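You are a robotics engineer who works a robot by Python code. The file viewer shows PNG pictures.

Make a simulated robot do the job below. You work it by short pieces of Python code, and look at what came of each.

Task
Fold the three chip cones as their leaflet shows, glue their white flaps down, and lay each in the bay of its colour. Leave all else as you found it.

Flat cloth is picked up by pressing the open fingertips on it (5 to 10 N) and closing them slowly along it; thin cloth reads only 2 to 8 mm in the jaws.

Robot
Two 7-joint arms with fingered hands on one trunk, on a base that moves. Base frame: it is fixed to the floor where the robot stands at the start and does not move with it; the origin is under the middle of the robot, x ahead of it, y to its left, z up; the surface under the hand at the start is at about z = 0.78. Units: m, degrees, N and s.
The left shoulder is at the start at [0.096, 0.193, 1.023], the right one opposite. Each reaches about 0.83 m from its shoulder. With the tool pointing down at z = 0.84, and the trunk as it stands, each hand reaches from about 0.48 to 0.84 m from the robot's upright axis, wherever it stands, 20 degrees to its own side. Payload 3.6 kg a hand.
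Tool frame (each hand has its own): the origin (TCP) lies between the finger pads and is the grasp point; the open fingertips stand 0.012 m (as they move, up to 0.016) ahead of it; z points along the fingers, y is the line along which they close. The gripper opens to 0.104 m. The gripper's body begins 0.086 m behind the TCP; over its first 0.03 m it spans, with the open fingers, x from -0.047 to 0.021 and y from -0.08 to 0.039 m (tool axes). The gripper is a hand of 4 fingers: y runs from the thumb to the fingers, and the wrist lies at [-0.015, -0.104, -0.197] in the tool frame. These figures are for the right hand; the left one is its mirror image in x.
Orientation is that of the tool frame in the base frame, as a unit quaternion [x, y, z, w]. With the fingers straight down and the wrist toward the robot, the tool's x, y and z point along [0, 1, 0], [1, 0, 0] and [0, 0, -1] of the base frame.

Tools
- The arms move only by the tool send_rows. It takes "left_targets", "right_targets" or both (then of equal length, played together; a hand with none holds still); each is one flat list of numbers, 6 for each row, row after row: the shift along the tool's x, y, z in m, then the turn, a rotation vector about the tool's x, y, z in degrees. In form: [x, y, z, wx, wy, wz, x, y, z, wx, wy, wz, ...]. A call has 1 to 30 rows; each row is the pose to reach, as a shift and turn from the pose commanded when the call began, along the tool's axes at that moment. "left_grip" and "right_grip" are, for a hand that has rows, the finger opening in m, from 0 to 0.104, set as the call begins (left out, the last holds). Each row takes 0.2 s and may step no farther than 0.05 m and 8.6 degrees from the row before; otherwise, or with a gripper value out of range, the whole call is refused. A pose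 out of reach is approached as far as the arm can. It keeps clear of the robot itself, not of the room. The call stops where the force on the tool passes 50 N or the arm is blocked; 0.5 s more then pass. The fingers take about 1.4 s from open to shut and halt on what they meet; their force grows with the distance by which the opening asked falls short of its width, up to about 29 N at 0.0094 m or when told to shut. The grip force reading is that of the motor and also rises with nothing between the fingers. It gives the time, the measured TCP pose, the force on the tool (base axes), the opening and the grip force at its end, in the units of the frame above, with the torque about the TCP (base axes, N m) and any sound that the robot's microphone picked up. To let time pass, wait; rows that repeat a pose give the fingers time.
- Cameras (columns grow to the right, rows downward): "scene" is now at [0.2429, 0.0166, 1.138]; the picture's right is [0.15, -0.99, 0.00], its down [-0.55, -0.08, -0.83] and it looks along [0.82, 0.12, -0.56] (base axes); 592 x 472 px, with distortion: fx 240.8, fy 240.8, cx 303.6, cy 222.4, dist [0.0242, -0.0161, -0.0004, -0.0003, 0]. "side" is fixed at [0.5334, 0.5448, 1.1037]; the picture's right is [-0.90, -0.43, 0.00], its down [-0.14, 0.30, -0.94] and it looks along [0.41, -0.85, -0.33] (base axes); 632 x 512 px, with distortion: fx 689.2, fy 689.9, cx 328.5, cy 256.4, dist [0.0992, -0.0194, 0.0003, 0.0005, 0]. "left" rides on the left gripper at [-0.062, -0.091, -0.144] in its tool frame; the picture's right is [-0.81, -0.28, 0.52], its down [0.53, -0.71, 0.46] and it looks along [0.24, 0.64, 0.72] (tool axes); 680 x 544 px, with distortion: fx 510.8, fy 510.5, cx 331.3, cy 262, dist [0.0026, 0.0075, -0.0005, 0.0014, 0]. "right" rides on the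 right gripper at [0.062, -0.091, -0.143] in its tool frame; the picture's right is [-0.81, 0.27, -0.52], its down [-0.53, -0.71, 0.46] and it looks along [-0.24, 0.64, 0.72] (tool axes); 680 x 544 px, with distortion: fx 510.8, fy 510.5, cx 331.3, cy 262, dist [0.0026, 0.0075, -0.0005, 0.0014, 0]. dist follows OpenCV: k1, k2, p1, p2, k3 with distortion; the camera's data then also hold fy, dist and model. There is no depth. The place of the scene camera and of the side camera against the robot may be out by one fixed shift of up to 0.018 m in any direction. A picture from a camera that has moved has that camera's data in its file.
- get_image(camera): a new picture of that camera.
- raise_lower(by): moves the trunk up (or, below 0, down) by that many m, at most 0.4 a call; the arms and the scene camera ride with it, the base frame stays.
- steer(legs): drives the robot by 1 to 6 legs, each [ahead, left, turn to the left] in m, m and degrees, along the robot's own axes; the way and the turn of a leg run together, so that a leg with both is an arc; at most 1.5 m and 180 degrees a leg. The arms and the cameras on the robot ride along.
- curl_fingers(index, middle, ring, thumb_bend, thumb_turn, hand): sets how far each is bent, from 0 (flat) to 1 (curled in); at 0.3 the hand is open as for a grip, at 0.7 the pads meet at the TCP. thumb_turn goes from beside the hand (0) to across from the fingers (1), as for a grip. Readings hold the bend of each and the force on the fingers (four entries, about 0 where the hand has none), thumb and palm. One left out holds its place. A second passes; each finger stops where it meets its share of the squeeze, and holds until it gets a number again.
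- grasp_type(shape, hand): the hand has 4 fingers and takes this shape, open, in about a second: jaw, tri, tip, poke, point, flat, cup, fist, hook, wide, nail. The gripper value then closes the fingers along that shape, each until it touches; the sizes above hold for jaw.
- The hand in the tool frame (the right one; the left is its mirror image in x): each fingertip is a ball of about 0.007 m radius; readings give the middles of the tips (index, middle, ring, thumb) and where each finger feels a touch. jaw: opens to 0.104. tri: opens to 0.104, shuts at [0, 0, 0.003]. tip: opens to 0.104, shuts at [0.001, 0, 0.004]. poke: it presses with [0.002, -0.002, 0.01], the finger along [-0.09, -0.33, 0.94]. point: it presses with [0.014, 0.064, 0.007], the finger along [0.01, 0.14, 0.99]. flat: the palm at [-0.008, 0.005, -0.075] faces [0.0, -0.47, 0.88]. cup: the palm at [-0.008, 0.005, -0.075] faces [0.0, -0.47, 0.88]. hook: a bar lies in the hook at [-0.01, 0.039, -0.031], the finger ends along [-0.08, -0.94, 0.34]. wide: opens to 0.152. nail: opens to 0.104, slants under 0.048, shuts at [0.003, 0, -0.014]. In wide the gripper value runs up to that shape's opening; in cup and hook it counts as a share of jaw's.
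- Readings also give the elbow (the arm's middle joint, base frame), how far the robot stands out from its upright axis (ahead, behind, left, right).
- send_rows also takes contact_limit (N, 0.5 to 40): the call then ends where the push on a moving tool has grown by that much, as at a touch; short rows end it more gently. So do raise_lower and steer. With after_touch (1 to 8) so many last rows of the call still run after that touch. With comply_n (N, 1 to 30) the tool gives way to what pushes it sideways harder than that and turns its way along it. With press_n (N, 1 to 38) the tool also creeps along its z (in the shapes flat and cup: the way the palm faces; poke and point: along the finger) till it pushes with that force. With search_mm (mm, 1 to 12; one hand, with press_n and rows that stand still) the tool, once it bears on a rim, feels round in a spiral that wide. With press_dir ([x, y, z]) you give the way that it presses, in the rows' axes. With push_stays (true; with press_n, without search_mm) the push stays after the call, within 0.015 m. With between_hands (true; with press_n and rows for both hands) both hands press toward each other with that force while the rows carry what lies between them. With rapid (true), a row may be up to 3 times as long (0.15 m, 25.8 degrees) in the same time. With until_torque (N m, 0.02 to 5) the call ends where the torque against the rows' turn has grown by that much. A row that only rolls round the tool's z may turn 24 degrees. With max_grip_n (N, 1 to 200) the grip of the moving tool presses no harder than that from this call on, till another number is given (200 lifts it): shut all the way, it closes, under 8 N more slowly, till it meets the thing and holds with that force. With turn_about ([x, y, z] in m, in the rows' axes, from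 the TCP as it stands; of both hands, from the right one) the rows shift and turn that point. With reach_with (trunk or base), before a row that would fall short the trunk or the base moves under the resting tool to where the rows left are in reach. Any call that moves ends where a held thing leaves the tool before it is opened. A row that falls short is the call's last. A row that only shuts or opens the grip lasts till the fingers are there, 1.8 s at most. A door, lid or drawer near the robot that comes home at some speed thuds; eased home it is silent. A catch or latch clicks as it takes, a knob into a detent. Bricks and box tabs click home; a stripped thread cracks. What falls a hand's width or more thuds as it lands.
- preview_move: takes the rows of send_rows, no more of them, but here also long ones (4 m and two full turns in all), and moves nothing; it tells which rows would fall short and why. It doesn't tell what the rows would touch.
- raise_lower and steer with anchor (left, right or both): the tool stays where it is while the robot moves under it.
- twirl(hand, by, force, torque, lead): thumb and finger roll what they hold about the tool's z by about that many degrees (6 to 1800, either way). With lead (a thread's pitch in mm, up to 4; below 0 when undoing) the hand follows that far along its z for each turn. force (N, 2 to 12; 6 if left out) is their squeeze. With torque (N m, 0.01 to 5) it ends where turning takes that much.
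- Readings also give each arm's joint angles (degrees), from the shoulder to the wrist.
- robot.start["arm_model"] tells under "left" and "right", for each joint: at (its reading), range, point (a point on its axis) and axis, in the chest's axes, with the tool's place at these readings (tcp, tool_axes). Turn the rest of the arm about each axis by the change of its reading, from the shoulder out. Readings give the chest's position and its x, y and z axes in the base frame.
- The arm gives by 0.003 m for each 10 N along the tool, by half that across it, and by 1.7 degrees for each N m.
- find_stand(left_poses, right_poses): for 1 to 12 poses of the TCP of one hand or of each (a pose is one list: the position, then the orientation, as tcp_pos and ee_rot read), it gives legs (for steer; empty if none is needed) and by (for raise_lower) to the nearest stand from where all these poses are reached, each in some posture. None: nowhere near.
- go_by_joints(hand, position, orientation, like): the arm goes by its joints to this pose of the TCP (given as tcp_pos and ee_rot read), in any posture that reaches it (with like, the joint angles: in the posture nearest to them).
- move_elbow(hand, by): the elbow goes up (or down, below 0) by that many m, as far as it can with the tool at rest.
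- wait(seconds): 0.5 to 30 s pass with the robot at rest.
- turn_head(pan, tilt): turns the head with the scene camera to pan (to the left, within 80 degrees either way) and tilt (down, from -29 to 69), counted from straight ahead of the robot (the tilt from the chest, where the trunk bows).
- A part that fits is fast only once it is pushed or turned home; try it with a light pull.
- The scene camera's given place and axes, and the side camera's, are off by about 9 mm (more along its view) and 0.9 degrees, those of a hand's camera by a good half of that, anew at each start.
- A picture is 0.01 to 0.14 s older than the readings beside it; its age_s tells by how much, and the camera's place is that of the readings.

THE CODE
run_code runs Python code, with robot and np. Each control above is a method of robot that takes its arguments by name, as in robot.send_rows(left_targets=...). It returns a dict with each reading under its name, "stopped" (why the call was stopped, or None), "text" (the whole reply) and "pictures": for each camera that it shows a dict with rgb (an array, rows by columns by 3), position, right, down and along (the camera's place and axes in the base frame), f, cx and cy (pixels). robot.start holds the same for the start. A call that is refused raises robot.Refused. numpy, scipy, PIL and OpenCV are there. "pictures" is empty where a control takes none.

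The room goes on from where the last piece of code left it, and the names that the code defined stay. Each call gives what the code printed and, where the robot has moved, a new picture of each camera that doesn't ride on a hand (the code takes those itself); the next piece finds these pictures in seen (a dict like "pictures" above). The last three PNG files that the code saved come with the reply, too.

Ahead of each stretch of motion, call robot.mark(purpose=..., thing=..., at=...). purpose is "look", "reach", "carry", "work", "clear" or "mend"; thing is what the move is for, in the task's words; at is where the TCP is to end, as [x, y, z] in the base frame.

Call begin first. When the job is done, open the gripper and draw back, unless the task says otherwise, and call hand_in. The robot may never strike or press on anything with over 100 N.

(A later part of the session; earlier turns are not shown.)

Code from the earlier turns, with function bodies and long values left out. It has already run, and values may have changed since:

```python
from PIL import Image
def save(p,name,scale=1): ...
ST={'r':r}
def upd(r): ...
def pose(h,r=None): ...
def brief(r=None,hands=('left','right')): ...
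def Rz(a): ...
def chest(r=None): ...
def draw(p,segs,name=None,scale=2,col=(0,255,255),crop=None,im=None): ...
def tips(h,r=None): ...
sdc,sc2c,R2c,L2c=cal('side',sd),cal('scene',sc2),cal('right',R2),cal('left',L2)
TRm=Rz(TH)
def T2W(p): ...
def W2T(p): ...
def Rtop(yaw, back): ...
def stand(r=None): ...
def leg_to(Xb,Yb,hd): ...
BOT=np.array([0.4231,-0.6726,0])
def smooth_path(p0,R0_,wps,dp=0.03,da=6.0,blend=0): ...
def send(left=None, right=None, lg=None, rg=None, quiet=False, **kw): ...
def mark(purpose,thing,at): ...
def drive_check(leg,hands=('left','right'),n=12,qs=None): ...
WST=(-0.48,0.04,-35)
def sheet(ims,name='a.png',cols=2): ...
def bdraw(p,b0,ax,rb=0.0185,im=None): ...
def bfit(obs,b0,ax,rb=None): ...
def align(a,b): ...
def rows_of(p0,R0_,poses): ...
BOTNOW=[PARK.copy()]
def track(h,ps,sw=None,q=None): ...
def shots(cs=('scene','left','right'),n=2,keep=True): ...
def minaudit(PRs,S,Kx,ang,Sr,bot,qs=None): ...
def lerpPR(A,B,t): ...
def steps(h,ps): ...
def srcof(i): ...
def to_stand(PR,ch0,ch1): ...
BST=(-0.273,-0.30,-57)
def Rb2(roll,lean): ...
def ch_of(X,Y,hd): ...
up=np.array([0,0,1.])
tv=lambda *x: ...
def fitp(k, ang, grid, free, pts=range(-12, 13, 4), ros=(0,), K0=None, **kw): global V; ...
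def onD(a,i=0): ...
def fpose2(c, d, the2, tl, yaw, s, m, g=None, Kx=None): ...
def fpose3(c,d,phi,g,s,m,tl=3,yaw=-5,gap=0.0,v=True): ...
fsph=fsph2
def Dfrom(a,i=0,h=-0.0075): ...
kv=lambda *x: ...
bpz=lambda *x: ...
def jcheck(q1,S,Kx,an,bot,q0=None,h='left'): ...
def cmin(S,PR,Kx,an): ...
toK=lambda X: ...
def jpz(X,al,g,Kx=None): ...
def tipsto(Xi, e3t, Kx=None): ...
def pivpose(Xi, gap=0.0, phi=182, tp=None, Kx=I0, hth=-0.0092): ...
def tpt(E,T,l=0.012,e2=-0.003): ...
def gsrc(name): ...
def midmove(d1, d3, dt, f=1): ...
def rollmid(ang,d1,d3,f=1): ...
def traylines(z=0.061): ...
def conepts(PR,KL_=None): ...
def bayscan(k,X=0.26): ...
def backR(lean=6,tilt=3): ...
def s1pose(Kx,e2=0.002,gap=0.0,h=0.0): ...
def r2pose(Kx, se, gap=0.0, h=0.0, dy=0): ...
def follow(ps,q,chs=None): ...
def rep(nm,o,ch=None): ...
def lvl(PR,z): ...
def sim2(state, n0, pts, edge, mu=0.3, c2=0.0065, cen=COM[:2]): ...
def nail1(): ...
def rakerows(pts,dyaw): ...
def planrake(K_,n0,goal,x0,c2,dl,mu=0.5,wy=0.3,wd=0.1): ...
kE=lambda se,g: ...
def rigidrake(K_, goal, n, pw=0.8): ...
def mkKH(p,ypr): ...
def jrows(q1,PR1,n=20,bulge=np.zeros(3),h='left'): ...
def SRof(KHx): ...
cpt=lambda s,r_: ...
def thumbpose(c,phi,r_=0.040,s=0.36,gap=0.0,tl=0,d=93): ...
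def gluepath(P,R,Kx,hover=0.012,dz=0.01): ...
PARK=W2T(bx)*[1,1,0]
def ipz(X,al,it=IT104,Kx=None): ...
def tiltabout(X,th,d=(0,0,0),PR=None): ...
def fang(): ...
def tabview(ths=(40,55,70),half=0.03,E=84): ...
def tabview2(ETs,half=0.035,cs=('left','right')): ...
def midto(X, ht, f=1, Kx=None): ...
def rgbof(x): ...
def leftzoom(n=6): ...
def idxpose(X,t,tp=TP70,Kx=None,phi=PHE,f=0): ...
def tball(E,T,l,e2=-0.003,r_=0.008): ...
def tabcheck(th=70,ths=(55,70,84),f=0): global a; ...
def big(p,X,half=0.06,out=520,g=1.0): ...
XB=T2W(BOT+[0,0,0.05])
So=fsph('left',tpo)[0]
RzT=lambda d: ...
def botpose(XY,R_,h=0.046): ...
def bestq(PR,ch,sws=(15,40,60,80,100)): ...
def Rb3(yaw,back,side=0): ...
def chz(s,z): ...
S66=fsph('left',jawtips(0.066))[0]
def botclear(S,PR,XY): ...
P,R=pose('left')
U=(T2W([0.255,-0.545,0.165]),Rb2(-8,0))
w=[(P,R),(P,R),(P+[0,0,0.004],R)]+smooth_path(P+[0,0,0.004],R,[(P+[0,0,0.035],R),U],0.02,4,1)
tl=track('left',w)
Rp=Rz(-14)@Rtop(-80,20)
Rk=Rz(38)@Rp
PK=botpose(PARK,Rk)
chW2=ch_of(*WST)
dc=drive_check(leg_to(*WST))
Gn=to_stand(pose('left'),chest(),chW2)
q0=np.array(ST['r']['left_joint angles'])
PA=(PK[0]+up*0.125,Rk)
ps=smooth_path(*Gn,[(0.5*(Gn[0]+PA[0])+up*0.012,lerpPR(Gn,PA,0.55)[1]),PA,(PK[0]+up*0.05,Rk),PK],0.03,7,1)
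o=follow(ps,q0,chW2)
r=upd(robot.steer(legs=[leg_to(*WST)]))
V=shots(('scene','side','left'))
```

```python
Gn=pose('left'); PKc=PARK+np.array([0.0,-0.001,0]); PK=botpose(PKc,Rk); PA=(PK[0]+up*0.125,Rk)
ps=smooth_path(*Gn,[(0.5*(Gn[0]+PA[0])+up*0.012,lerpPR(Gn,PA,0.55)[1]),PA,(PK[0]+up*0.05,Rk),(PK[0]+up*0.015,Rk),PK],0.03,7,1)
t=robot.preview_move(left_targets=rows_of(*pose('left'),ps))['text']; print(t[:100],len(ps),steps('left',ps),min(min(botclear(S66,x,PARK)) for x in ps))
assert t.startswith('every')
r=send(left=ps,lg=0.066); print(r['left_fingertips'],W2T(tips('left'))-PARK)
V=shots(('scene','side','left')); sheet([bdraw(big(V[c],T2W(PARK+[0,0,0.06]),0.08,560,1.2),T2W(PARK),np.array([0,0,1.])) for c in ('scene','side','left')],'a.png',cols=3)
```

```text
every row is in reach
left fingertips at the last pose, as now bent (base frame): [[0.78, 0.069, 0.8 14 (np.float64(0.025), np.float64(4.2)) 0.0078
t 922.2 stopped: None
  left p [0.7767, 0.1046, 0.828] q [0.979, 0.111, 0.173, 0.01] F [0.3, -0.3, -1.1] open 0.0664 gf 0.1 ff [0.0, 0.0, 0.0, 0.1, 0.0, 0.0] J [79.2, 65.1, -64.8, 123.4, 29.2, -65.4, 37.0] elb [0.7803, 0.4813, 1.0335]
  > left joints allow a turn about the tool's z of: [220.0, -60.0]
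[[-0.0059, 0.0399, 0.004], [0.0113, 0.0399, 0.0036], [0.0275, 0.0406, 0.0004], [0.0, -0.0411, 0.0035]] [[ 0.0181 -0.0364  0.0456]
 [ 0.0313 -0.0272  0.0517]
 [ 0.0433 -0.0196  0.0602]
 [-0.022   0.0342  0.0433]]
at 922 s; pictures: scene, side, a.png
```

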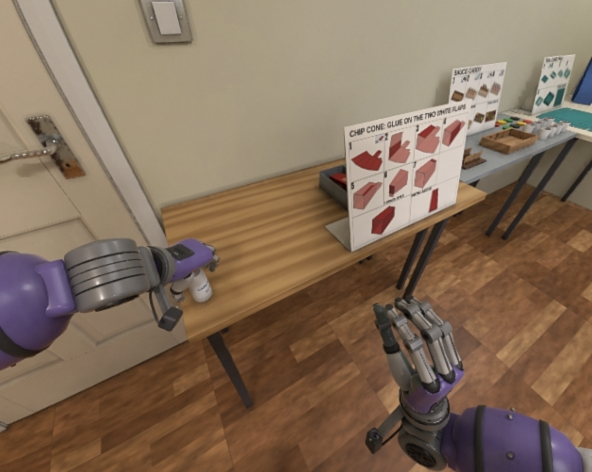

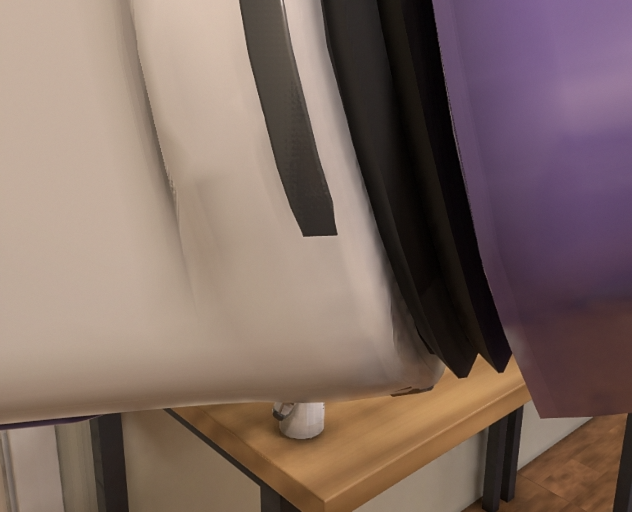

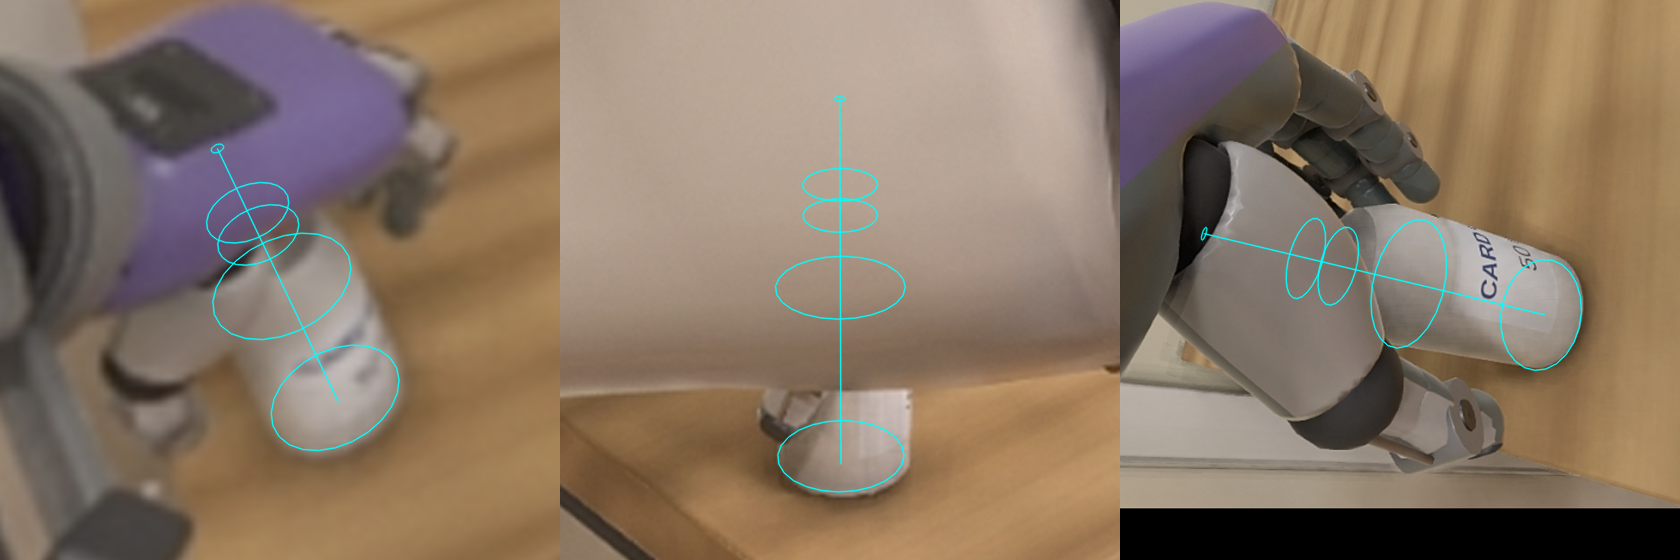

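```python
mark('reach','glue bottle',PK[0])
r=send(left=[PK]*5,lg=0.0,max_grip_n=5); print(r['left_fingertips'],r['left_bend'])
if r['left_grasp_force']<3: r=upd(robot.wait(seconds=0.6)); brief(hands=('left',))
V=shots(('scene','side','left')); sheet([bdraw(big(V[c],T2W(PARK+[0,0,0.06]),0.08,560,1.2),T2W(PARK),np.array([0,0,1.])) for c in ('scene','side','left')],'a.png',cols=3)
chB=ch_of(*BST); P,R=pose('left'); q0=np.array(r['left_joint angles'])
for Pc in ((0.33,-0.42,0.17),(0.36,-0.50,0.17),(0.39,-0.58,0.16)):
    CW=to_stand((T2W(Pc),Rp),chB,chest()); ps=smooth_path(P,R,[(P+up*0.02,R),(P+up*0.075,lerpPR((P,R),CW,0.2)[1]),CW],0.03,6,2); tl=track('left',ps); qc=tl[-1][0]
    print(Pc,W2T(CW[0]).round(3),len(ps),qc.round(),drive_check(leg_to(*BST),qs={'left':qc}))
    p2=smooth_path(T2W(Pc),Rp,[(botpose(BOT,Rp)[0]+up*0.085,Rp),botpose(BOT,Rp)],0.03,6,2); rep('home',follow(p2,qc,chB),chB)
```

```text
t 923.6 stopped: None
  left p [0.7745, 0.104, 0.827] q [0.979, 0.111, 0.173, 0.01] F [-0.3, -0.5, 0.8] open 0.0319 gf 0.1 ff [0.2, 0.9, 0.1, 0.0, 1.0, 0.0] J [79.1, 64.8, -64.9, 123.4, 28.9, -65.5, 37.2] elb [0.7787, 0.4845, 1.033]
  > left joints allow a turn about the tool's z of: [220.0, -60.0]
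[[-0.0059, 0.0242, 0.0042], [0.011, 0.0201, 0.0048], [0.0279, 0.0212, 0.0002], [0.0001, -0.0273, 0.0032]] [0.57, 0.6, 0.59, 0.56, 1.0]
t 924.2 stopped: None
  left p [0.7746, 0.1041, 0.8269] q [0.979, 0.111, 0.173, 0.01] F [-0.2, 0.8, 1.2] open 0.0287 gf 3.7 ff [1.9, 1.8, 0.0, 0.0, 3.8, 0.0] J [79.1, 64.8, -64.9, 123.4, 28.9, -65.5, 37.2] elb [0.7787, 0.4845, 1.033]
(0.33, -0.42, 0.17) [0.122 0.157 0.17 ] 11 [ 86. 109. -63. 118. 102. -35. -36.] {'left': {'table': 0.225, 'wall': 0.135, 'leaf': 0.191, 'tray': 0.198, 'leg': 0.279, 'bottle': 0.151}, 'right': {'table': 0.151, 'wall': 0.618, 'leaf': 0.168, 'tray': 0.298, 'leg': 0.31, 'bottle': 0.346}}
home [90, 49, -55, 60, 77, -46, -42] sw 72 err 0.0 leaf/wall 0.043 bottle 0.193
(0.36, -0.5, 0.17) [0.18  0.095 0.17 ] 10 [ 89.  90. -57. 106.  89. -46. -27.] {'left': {'table': 0.229, 'wall': 0.105, 'leaf': 0.194, 'tray': 0.177, 'leg': 0.29, 'bottle': 0.165}, 'right': {'table': 0.151, 'wall': 0.618, 'leaf': 0.168, 'tray': 0.298, 'leg': 0.31, 'bottle': 0.346}}
home [92, 49, -58, 60, 79, -44, -42] sw 72 err 0.0 leaf/wall 0.043 bottle 0.195
(0.39, -0.58, 0.16) [0.238 0.032 0.16 ] 10 [ 94.  72. -57.  91.  82. -53. -28.] {'left': {'table': 0.222, 'wall': 0.074, 'leaf': 0.191, 'tray': 0.164, 'leg': 0.293, 'bottle': 0.145}, 'right': {'table': 0.151, 'wall': 0.618, 'leaf': 0.168, 'tray': 0.298, 'leg': 0.31, 'bottle': 0.346}}
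home [92, 49, -59, 60, 79, -44, -42] sw 75 err 0.0 leaf/wall 0.043 bottle 0.215
at 924 s; pictures: scene, side, a.png
```

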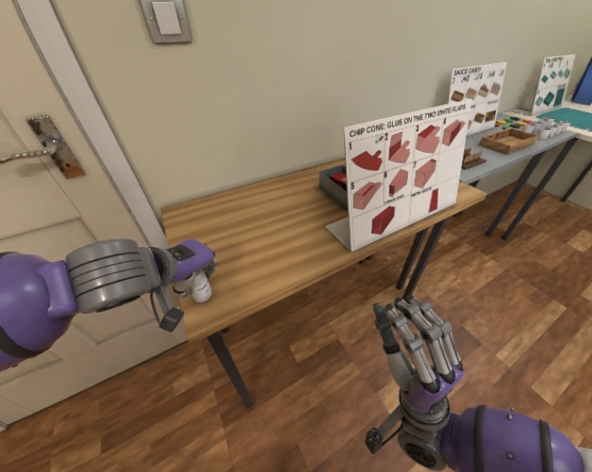

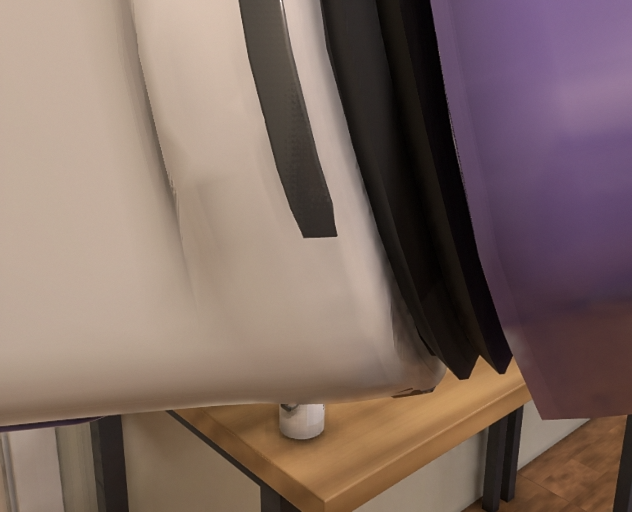

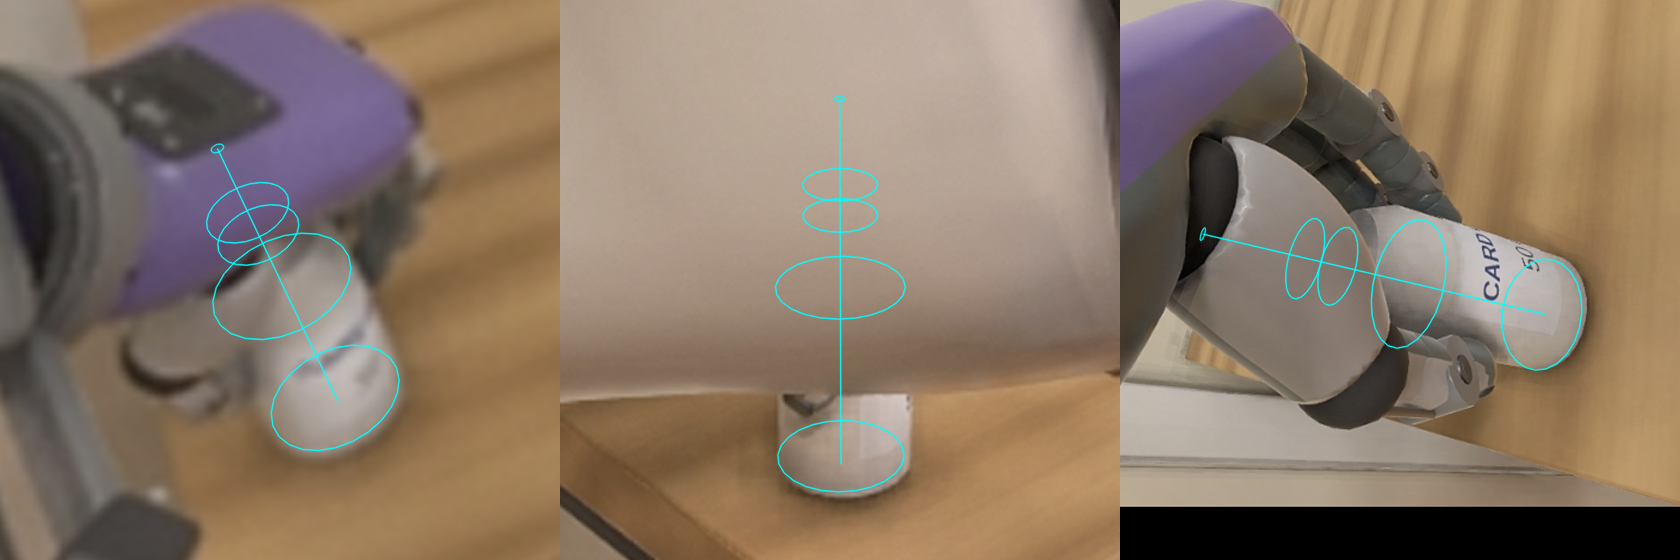

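```python
P,R=pose('left'); BT0=(T2W(PARK+[0.0005,-0.002,0])-P)@R; BAX0=up@R
Pc=(0.37,-0.54,0.16); CW=to_stand((T2W(Pc),Rp),chB,chest()); ps=[(P+up*0.003,R)]+smooth_path(P+up*0.003,R,[(P+up*0.022,R),(P+up*0.075+0.15*(CW[0]-P)*[1,1,0],lerpPR((P,R),CW,0.2)[1]),CW],0.025,6,2)
t=robot.preview_move(left_targets=rows_of(P,R,ps))['text']; print(t[:60],len(ps))
assert t.startswith('every')
mark('carry','glue bottle',botpose(BOT,Rp)[0])
r=send(left=ps,max_grip_n=6); print(r['left_fingertips'])
def botnow(): P,R=pose('left'); return P+R@BT0,R@BAX0
V=shots(('scene','side','left')); b,ax=botnow(); sheet([bdraw(big(V[c],b+ax*0.05,0.08,560,1.2),b,ax) for c in ('scene','side','left')],'a.png',cols=3); print(drive_check(leg_to(*BST)))
```

```text
every row is in reach
left fingertips at the last pose, as n 11
t 927.5 stopped: None
  left p [0.9311, 0.161, 0.9381] q [0.984, -0.024, 0.171, 0.035] F [0.2, -0.1, -1.3] open 0.0287 gf 6.2 ff [3.2, 3.0, 0.0, 0.0, 6.0, 0.0] J [90.0, 81.2, -56.0, 100.1, 83.5, -49.5, -25.2] elb [0.7766, 0.5473, 1.1051]
  > left joints allow a turn about the tool's z of: [150.0, -170.0]
[[-0.006, 0.022, 0.0036], [0.0115, 0.0181, 0.0038], [0.0284, 0.0139, -0.0004], [-0.0001, -0.0265, 0.0031]]
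{'left': {'table': 0.22, 'wall': 0.094, 'leaf': 0.18, 'tray': 0.16, 'leg': 0.285, 'bottle': 0.155}, 'right': {'table': 0.151, 'wall': 0.619, 'leaf': 0.169, 'tray': 0.298, 'leg': 0.31, 'bottle': 0.347}}
at 927 s; pictures: scene, side, a.png
```

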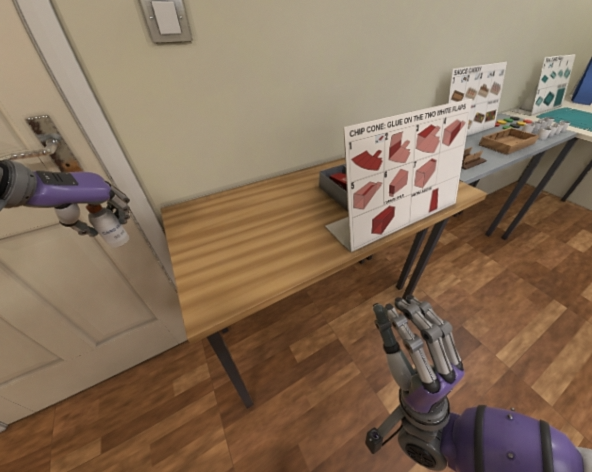

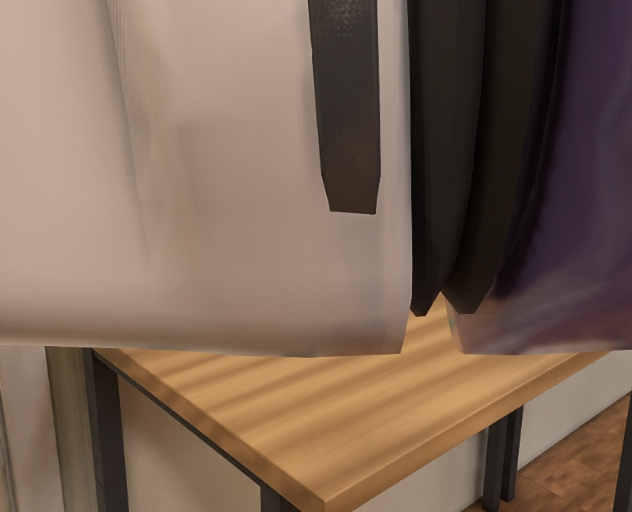

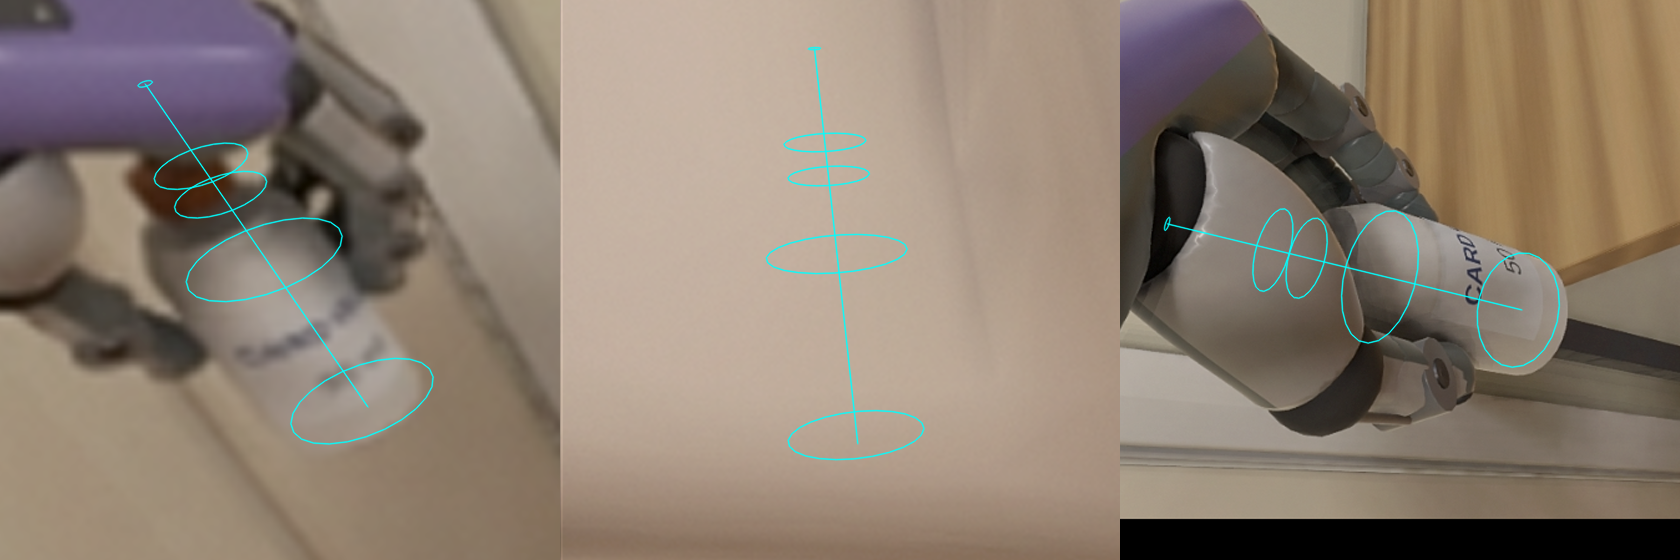

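```python
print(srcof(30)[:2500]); print(gsrc('bdraw'))
import re
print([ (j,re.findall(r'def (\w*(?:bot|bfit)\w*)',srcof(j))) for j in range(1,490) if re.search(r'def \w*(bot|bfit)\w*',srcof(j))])
```

```text
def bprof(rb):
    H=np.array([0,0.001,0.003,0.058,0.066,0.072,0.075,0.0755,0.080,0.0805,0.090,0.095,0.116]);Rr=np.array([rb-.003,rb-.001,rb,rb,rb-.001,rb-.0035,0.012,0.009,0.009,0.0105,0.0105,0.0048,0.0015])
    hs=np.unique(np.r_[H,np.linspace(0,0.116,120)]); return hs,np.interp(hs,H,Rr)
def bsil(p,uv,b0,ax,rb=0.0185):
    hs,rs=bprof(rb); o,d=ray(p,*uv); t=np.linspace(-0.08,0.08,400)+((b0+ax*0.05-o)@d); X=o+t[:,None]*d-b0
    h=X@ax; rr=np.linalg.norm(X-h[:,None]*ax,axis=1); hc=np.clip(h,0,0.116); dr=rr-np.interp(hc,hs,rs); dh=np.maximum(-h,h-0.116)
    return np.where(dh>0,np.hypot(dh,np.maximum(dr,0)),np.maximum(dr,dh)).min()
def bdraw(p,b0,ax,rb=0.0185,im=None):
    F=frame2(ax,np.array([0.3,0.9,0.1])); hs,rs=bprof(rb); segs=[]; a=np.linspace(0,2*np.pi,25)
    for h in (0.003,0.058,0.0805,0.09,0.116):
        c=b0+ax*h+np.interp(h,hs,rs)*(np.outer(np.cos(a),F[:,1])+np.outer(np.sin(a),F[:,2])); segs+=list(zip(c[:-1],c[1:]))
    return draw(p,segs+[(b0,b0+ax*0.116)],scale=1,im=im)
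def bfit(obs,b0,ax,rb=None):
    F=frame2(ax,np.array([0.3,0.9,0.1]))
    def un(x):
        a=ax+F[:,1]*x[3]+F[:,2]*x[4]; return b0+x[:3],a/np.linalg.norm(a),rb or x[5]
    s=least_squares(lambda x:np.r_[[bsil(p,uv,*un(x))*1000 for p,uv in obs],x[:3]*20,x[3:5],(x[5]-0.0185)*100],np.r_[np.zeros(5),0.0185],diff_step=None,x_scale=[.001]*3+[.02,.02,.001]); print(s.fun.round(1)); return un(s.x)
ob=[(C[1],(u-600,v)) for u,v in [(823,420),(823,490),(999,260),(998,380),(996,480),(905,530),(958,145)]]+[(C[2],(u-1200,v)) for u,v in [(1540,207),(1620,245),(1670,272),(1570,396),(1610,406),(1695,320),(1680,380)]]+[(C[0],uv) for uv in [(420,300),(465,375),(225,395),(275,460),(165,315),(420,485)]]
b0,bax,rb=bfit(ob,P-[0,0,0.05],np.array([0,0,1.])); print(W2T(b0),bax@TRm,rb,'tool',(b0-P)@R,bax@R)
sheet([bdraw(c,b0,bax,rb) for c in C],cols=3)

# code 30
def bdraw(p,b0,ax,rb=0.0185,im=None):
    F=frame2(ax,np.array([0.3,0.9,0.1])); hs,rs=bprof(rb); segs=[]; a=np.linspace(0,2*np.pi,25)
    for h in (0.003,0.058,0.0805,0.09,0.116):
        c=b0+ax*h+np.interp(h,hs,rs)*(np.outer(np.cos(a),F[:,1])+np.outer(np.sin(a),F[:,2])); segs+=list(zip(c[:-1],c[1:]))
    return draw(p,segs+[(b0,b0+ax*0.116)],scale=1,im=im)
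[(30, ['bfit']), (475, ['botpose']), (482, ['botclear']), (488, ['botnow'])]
at 927 s; pictures: none, as the robot has not moved
```

```python
CBt=[big(V[c],b+ax*0.045,0.065,800,1.5) for c in ('scene','left')]; sheet(CBt,'a.png',cols=2)
```

```text
at 927 s; pictures: a.png
```

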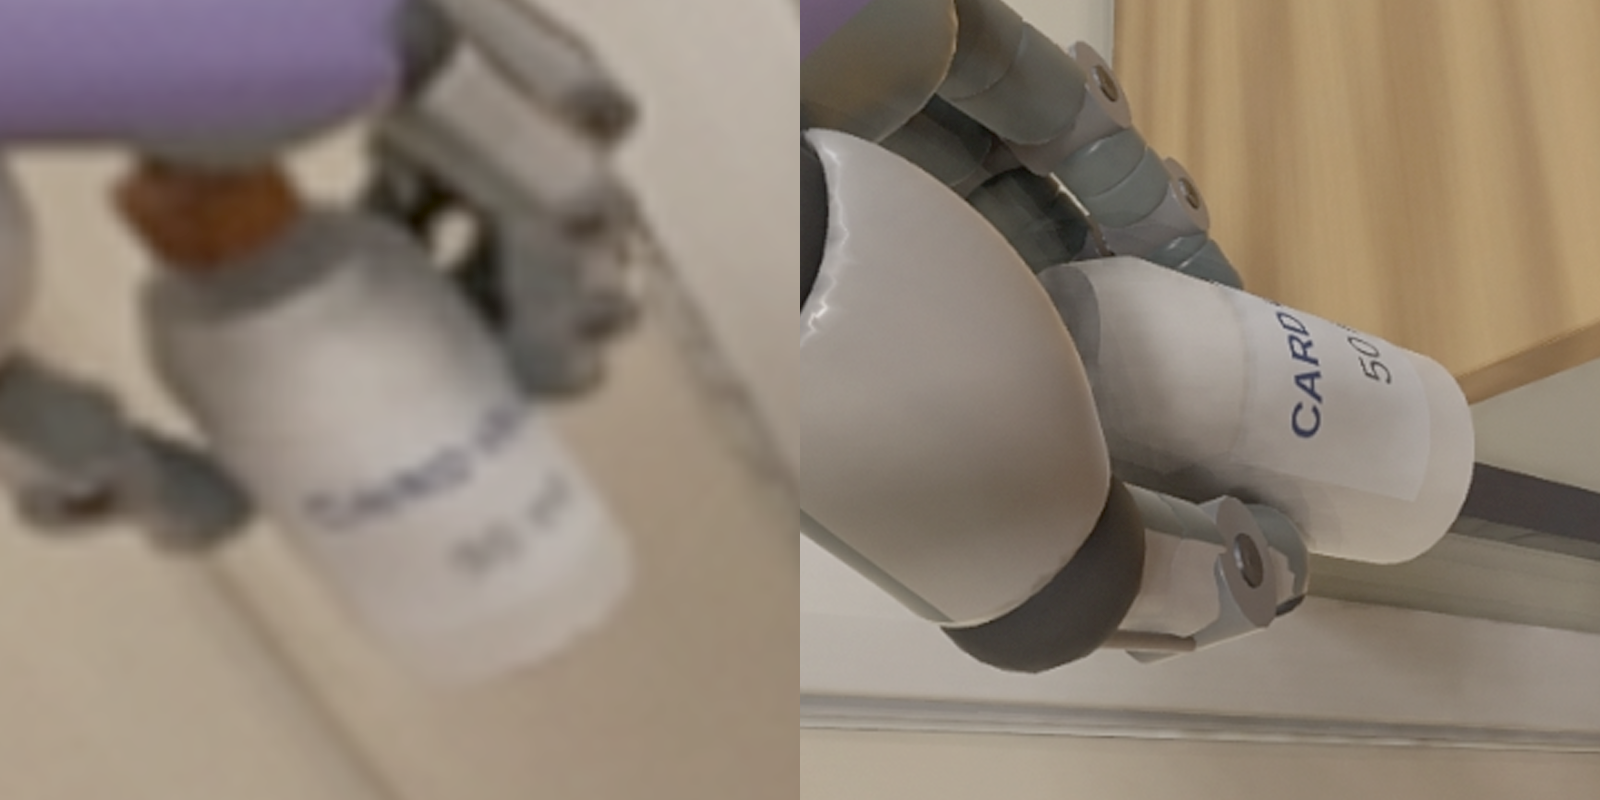

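```python
ob=[(CBt[0],uv) for uv in [(165,385),(290,540),(380,650),(440,280),(560,440),(620,535),(560,645),(480,680)]]+[(CBt[1],(u-800,v)) for u,v in [(1150,263),(1260,298),(1380,340),(1420,355),(1340,557),(1380,563),(1473,450),(1462,505),(1460,388),(1180,497)]][:9]
b1,ax1,rb=bfit(ob,b,ax,rb=0.0188); P,R=pose('left'); print(W2T(b1)-W2T(b),(ax1@TRm).round(3),np.degrees(np.arccos(ax1[2])))
sheet([bdraw(c,b1,ax1,rb) for c in CBt],'a.png',cols=2)
```

```text
[ 0.4 -0.4 -0.5 -0.2  0.3 -0.4 -1.1  0.1  0.5  0.1 -0.  -0.3  0.2  0.2 -0.1  0.3  0.4 -0.   0.1  0.   0.   0.   0. ]
[-0.0028  0.0027  0.0021] [-0.051  0.012  0.999] 2.9866611326462915
at 927 s; pictures: a.png
```

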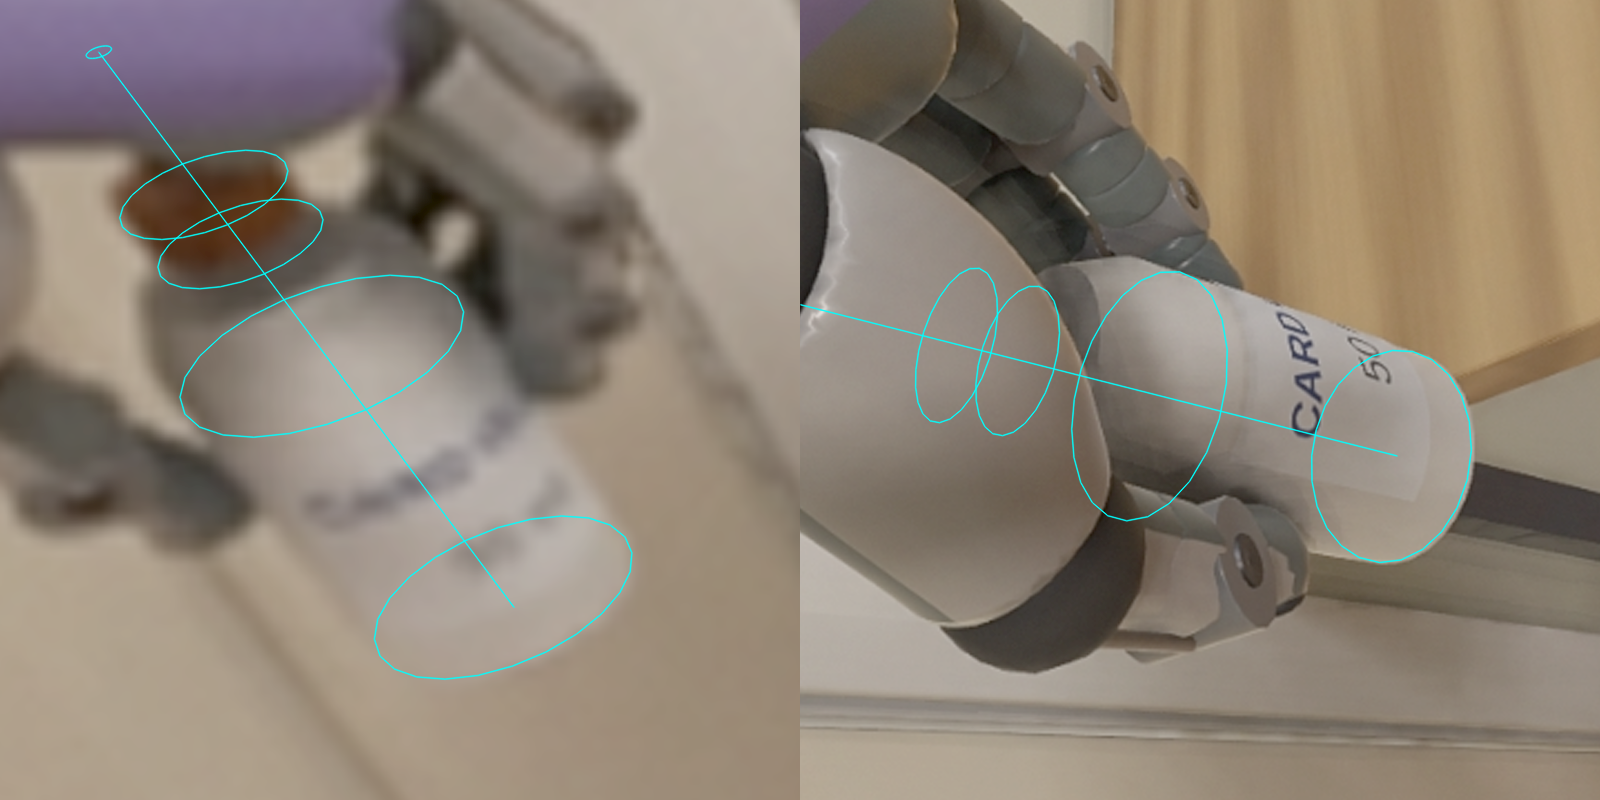

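```python
P,R=pose('left'); BT0=((b1+b)/2-P)@R; BAX0=(ax1+ax)/np.linalg.norm(ax1+ax)@R
mark('carry','glue bottle',botpose(BOT,Rp)[0])
r=upd(robot.steer(legs=[leg_to(*BST)])); brief(); print(stand(),W2T(pose('left')[0]))
P,R=pose('left'); Rh=align(Rp@BAX0,up)@Rp; Ph=T2W(np.array([BOT[0],BOT[1],0.0]))-Rh@BT0; print(W2T(Ph),W2T(botpose(BOT,Rp)[0]))
ps=smooth_path(P,R,[(Ph+up*0.085+tv(-0.004,0.01,0),Rh),(Ph+up*0.04,Rh),(Ph+up*0.012,Rh)],0.025,6,2); tl=track('left',ps); Sn=fsph('left')[0]
print(len(ps),tl[-1],minaudit(ps+[(Ph,Rh)],Sn,None,None,None,None,[q for q,e in tl]+[tl[-1][0]]),[W2T(x[0]+x[1]@BT0).round(3).tolist() for x in ps])
V=shots(('scene','side','left')); b,ax=botnow(); sheet([bdraw(big(V['side'],b+ax*0.05,0.08,700,1.2),b,ax),bdraw(big(V['left'],b+ax*0.05,0.08,700,1.2),b,ax)],'a.png',cols=2); draw(V['left'],traylines(),'b.png',scale=1.4)
```

```text
t 930.3 stopped: None
  left p [0.8669, -0.4682, 0.9391] q [0.96, -0.219, 0.161, 0.067] F [-0.4, 0.4, -1.4] open 0.0296 gf 6.3 ff [3.4, 2.4, 0.0, 0.0, 5.8, 0.0] J [89.9, 81.3, -56.0, 99.9, 84.1, -49.4, -26.1] elb [0.8718, -0.048, 1.1043]
  right p [0.3466, -0.4254, 0.9419] q [0.445, 0.204, 0.331, 0.807] F [0.4, 0.6, 0.0] open 0.0228 gf 0.0 ff [0.0, 0.0, 0.0, 0.0, 0.1, 0.1] J [64.2, 42.3, -89.6, 93.9, 49.9, 101.3, -28.7] elb [0.0221, -0.2931, 0.917]
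[ -0.2733  -0.3015 -57.5   ] [ 0.3732 -0.5503  0.1601]
[ 0.4228 -0.6731  0.0469] [ 0.4221 -0.6724  0.0488]
9 (array([ 92.5496,  50.5228, -58.0752,  61.2328,  79.1873, -46.8486, -40.7572]), np.float64(7.334111138548554e-06)) {'table': 0.035, 'wall': 0.025, 'leaf': 0.142, 'tray': 0.062} [[0.384, -0.573, 0.108], [0.392, -0.595, 0.102], [0.401, -0.618, 0.096], [0.41, -0.639, 0.09], [0.417, -0.656, 0.079], [0.421, -0.666, 0.062], [0.422, -0.671, 0.043], [0.423, -0.672, 0.027], [0.423, -0.673, 0.012]]
at 930 s; pictures: scene, side, a.png, b.png
```

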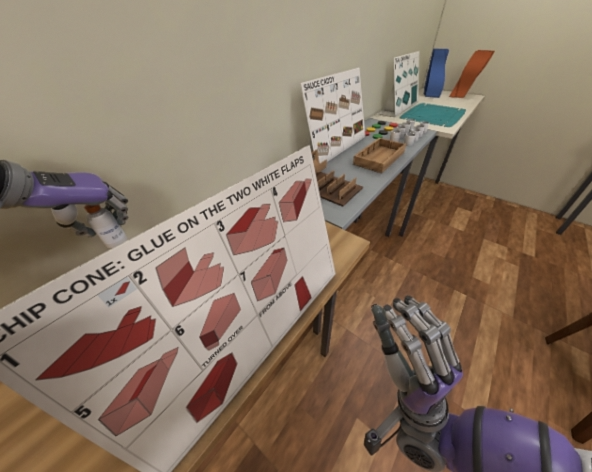

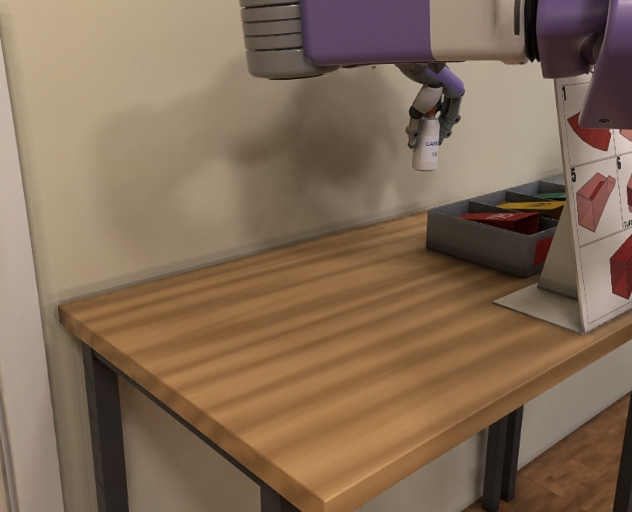

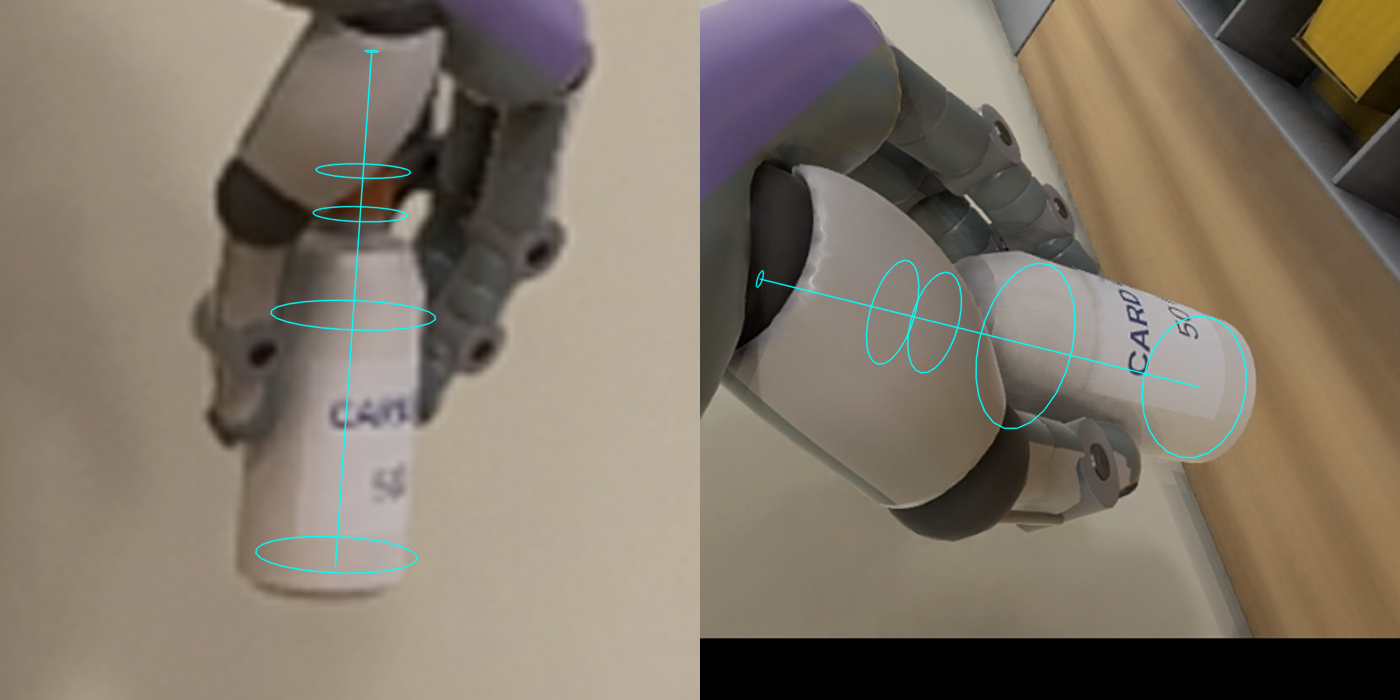

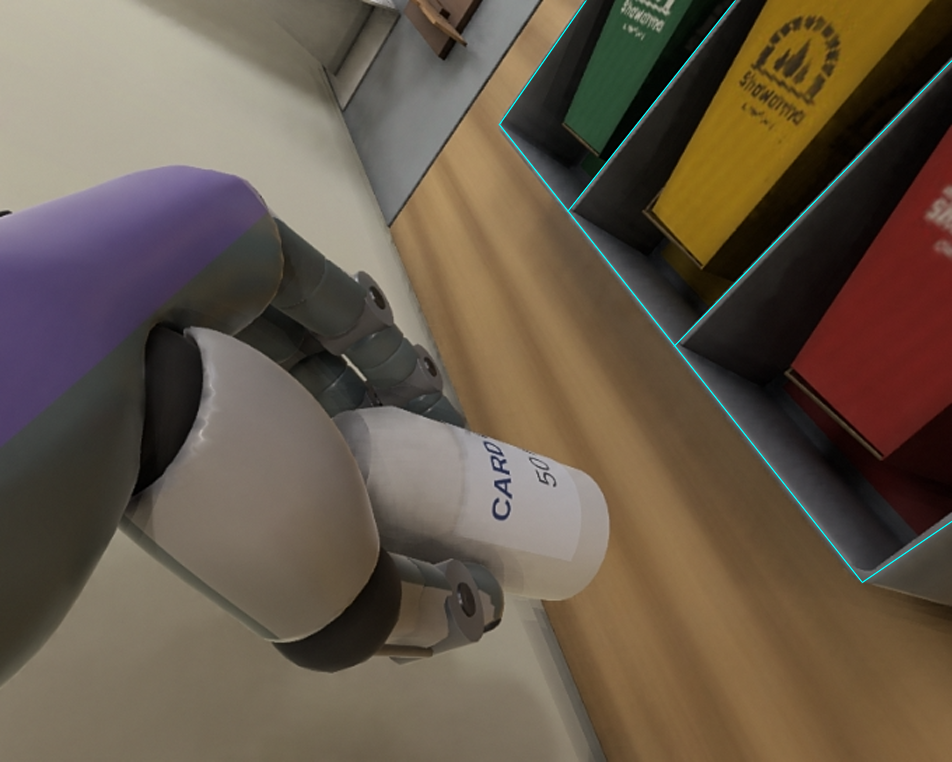

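```python
t=robot.preview_move(left_targets=rows_of(*pose('left'),ps+[(Ph,Rh)]))['text']; print(t[:60]); assert t.startswith('every')
mark('carry','glue bottle',Ph)
r=send(left=ps)
if not r['stopped']:
    r=send(left=[(Ph+up*z,Rh) for z in (0.009,0.006,0.004,0.002,0.0,-0.002,-0.004)],contact_limit=1.5)
b,ax=botnow(); print(W2T(b),ax@TRm)
V=shots(('scene','side','left')); sheet([big(V['side'],XB,0.07,600,1.2),big(sdc,XB,0.07,600,1.2),bdraw(big(V['left'],b+ax*0.04,0.08,600,1.2),b,ax)],'a.png',cols=3)
```

```text
every row is in reach
left fingertips at the last pose, as n
t 933.1 stopped: None
  left p [0.8683, -0.6008, 0.8376] q [0.963, -0.217, 0.152, 0.057] F [-0.1, 0.1, -0.7] open 0.0296 gf 5.9 ff [3.5, 2.4, 0.0, 0.0, 5.8, 0.0] J [92.8, 50.7, -58.4, 61.6, 79.3, -46.8, -40.6] elb [0.8193, -0.193, 1.0426]
  > left joints allow a turn about the tool's z of: [30.0, -140.0]
t 935.1 stopped: stopped in row 7 (left hand): the force on the tool changed by as much as was asked; the commanded pose now lies on the row's line, as far along as the tool got
  left p [0.8705, -0.6, 0.8272] q [0.964, -0.211, 0.15, 0.06] F [-0.4, -0.8, -0.2] open 0.0297 gf 6.3 ff [3.6, 2.5, 0.0, 0.0, 6.0, 0.1] J [91.5, 50.3, -58.0, 60.6, 79.6, -45.5, -41.1] elb [0.8173, -0.1914, 1.0339]
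  > left joints allow a turn about the tool's z of: [30.0, -140.0]
  > stopped in row 7 (left hand): the force on the tool changed by as much as was asked; the commanded pose now lies on the row's line, as far along as the tool got
[ 0.4243 -0.6717  0.0013] [0.0023 0.0063 1.    ]
at 935 s; pictures: scene, side, a.png
```

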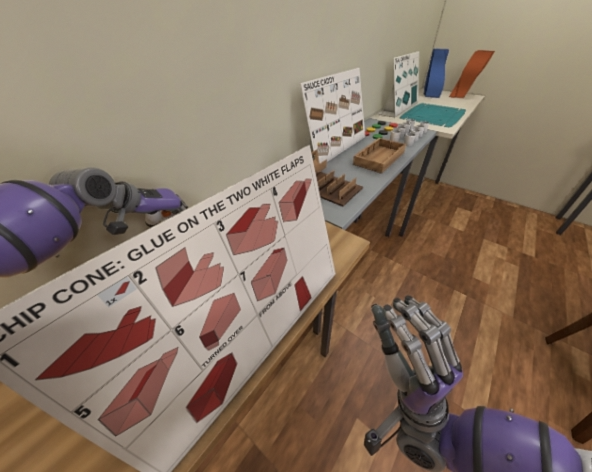

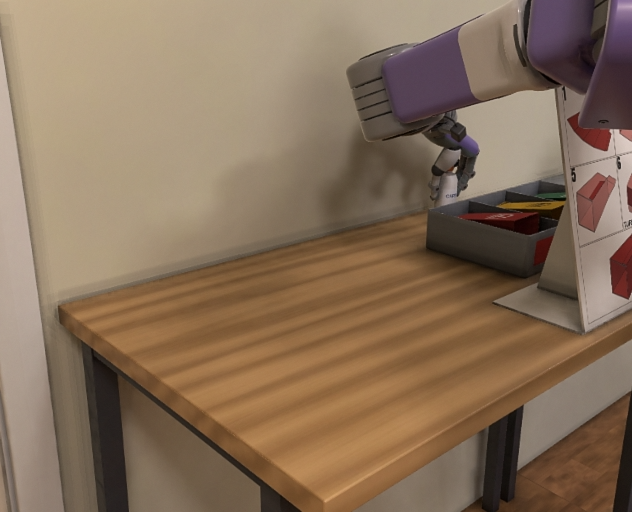

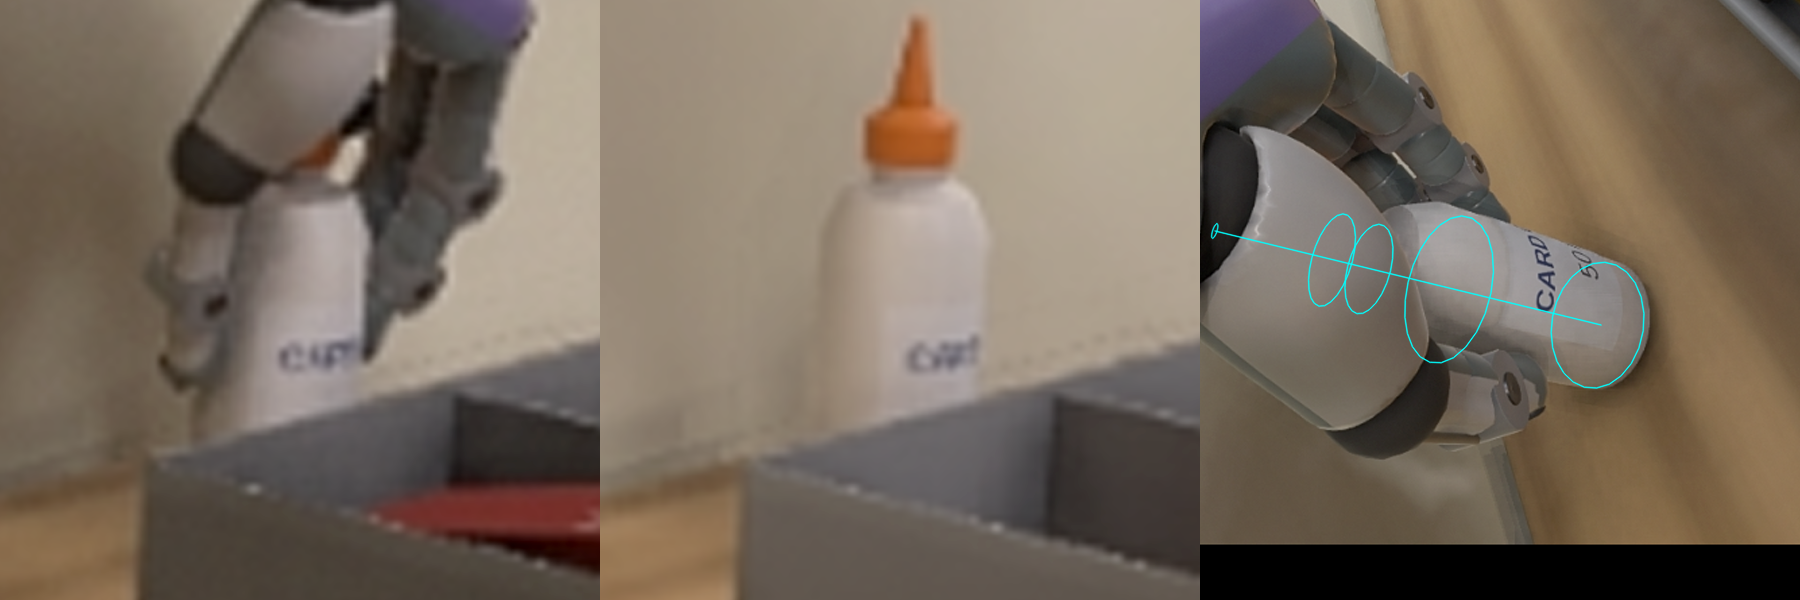

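```python
P,R=pose('left'); U=(T2W([0.35,-0.53,0.215]),R)
w=[(P,R)]*3+smooth_path(P,R,[(P+up*0.045,R),(P+up*0.115+tv(-0.004,0.004,0),R),U],0.025,6,1); tl=track('left',w)
print(len(w),minaudit(w,S66,None,None,None,None,[q for q,e in tl]),[min(botclear(S66,x,BOT+[0,0.003,0])) for x in w])
t=robot.preview_move(left_targets=rows_of(P,R,w))['text']; print(t[:40]); assert t.startswith('every')
mark('clear','glue bottle',U[0])
r=send(left=w,lg=0.066,max_grip_n=20)
if r['stopped']: r=send(left=w[3:])
BOTNOW[0]=BOT.copy()
V=shots(('scene','side','left')); sheet([big(V['side'],XB,0.07,600,1.2),big(sdc,XB,0.07,600,1.2)],'a.png',cols=2)
Image.fromarray(np.clip(255*(V['left']['rgb']/255.)**(1/1.4),0,255).astype(np.uint8)).resize((1360,1088),Image.LANCZOS).save('b.png')
sheet([V['side']['rgb'],sdc['rgb']],'c.png',cols=2)
```

```text
15 {'table': 0.032, 'wall': 0.024, 'leaf': 0.138, 'tray': 0.064} [0.0045, 0.0045, 0.0045, 0.0114, 0.0143, 0.0225, 0.0319, 0.04, 0.044, 0.0512, 0.0633, 0.0799, 0.0991, 0.1197, 0.1407]
every row is in reach
left fingertips at
t 939.7 stopped: None
  left p [0.851, -0.4391, 0.9945] q [0.964, -0.212, 0.15, 0.061] F [0.1, 1.3, -0.1] open 0.0658 gf 0.0 ff [0.1, 0.1, 0.0, 0.0, 0.1, 0.1] J [93.4, 85.4, -51.0, 106.1, 87.4, -58.3, -21.7] elb [0.8713, -0.0307, 1.1196]
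  > left joints allow a turn about the tool's z of: [160.0, -170.0]
at 940 s; pictures: scene, side, a.png, b.png, c.png
```

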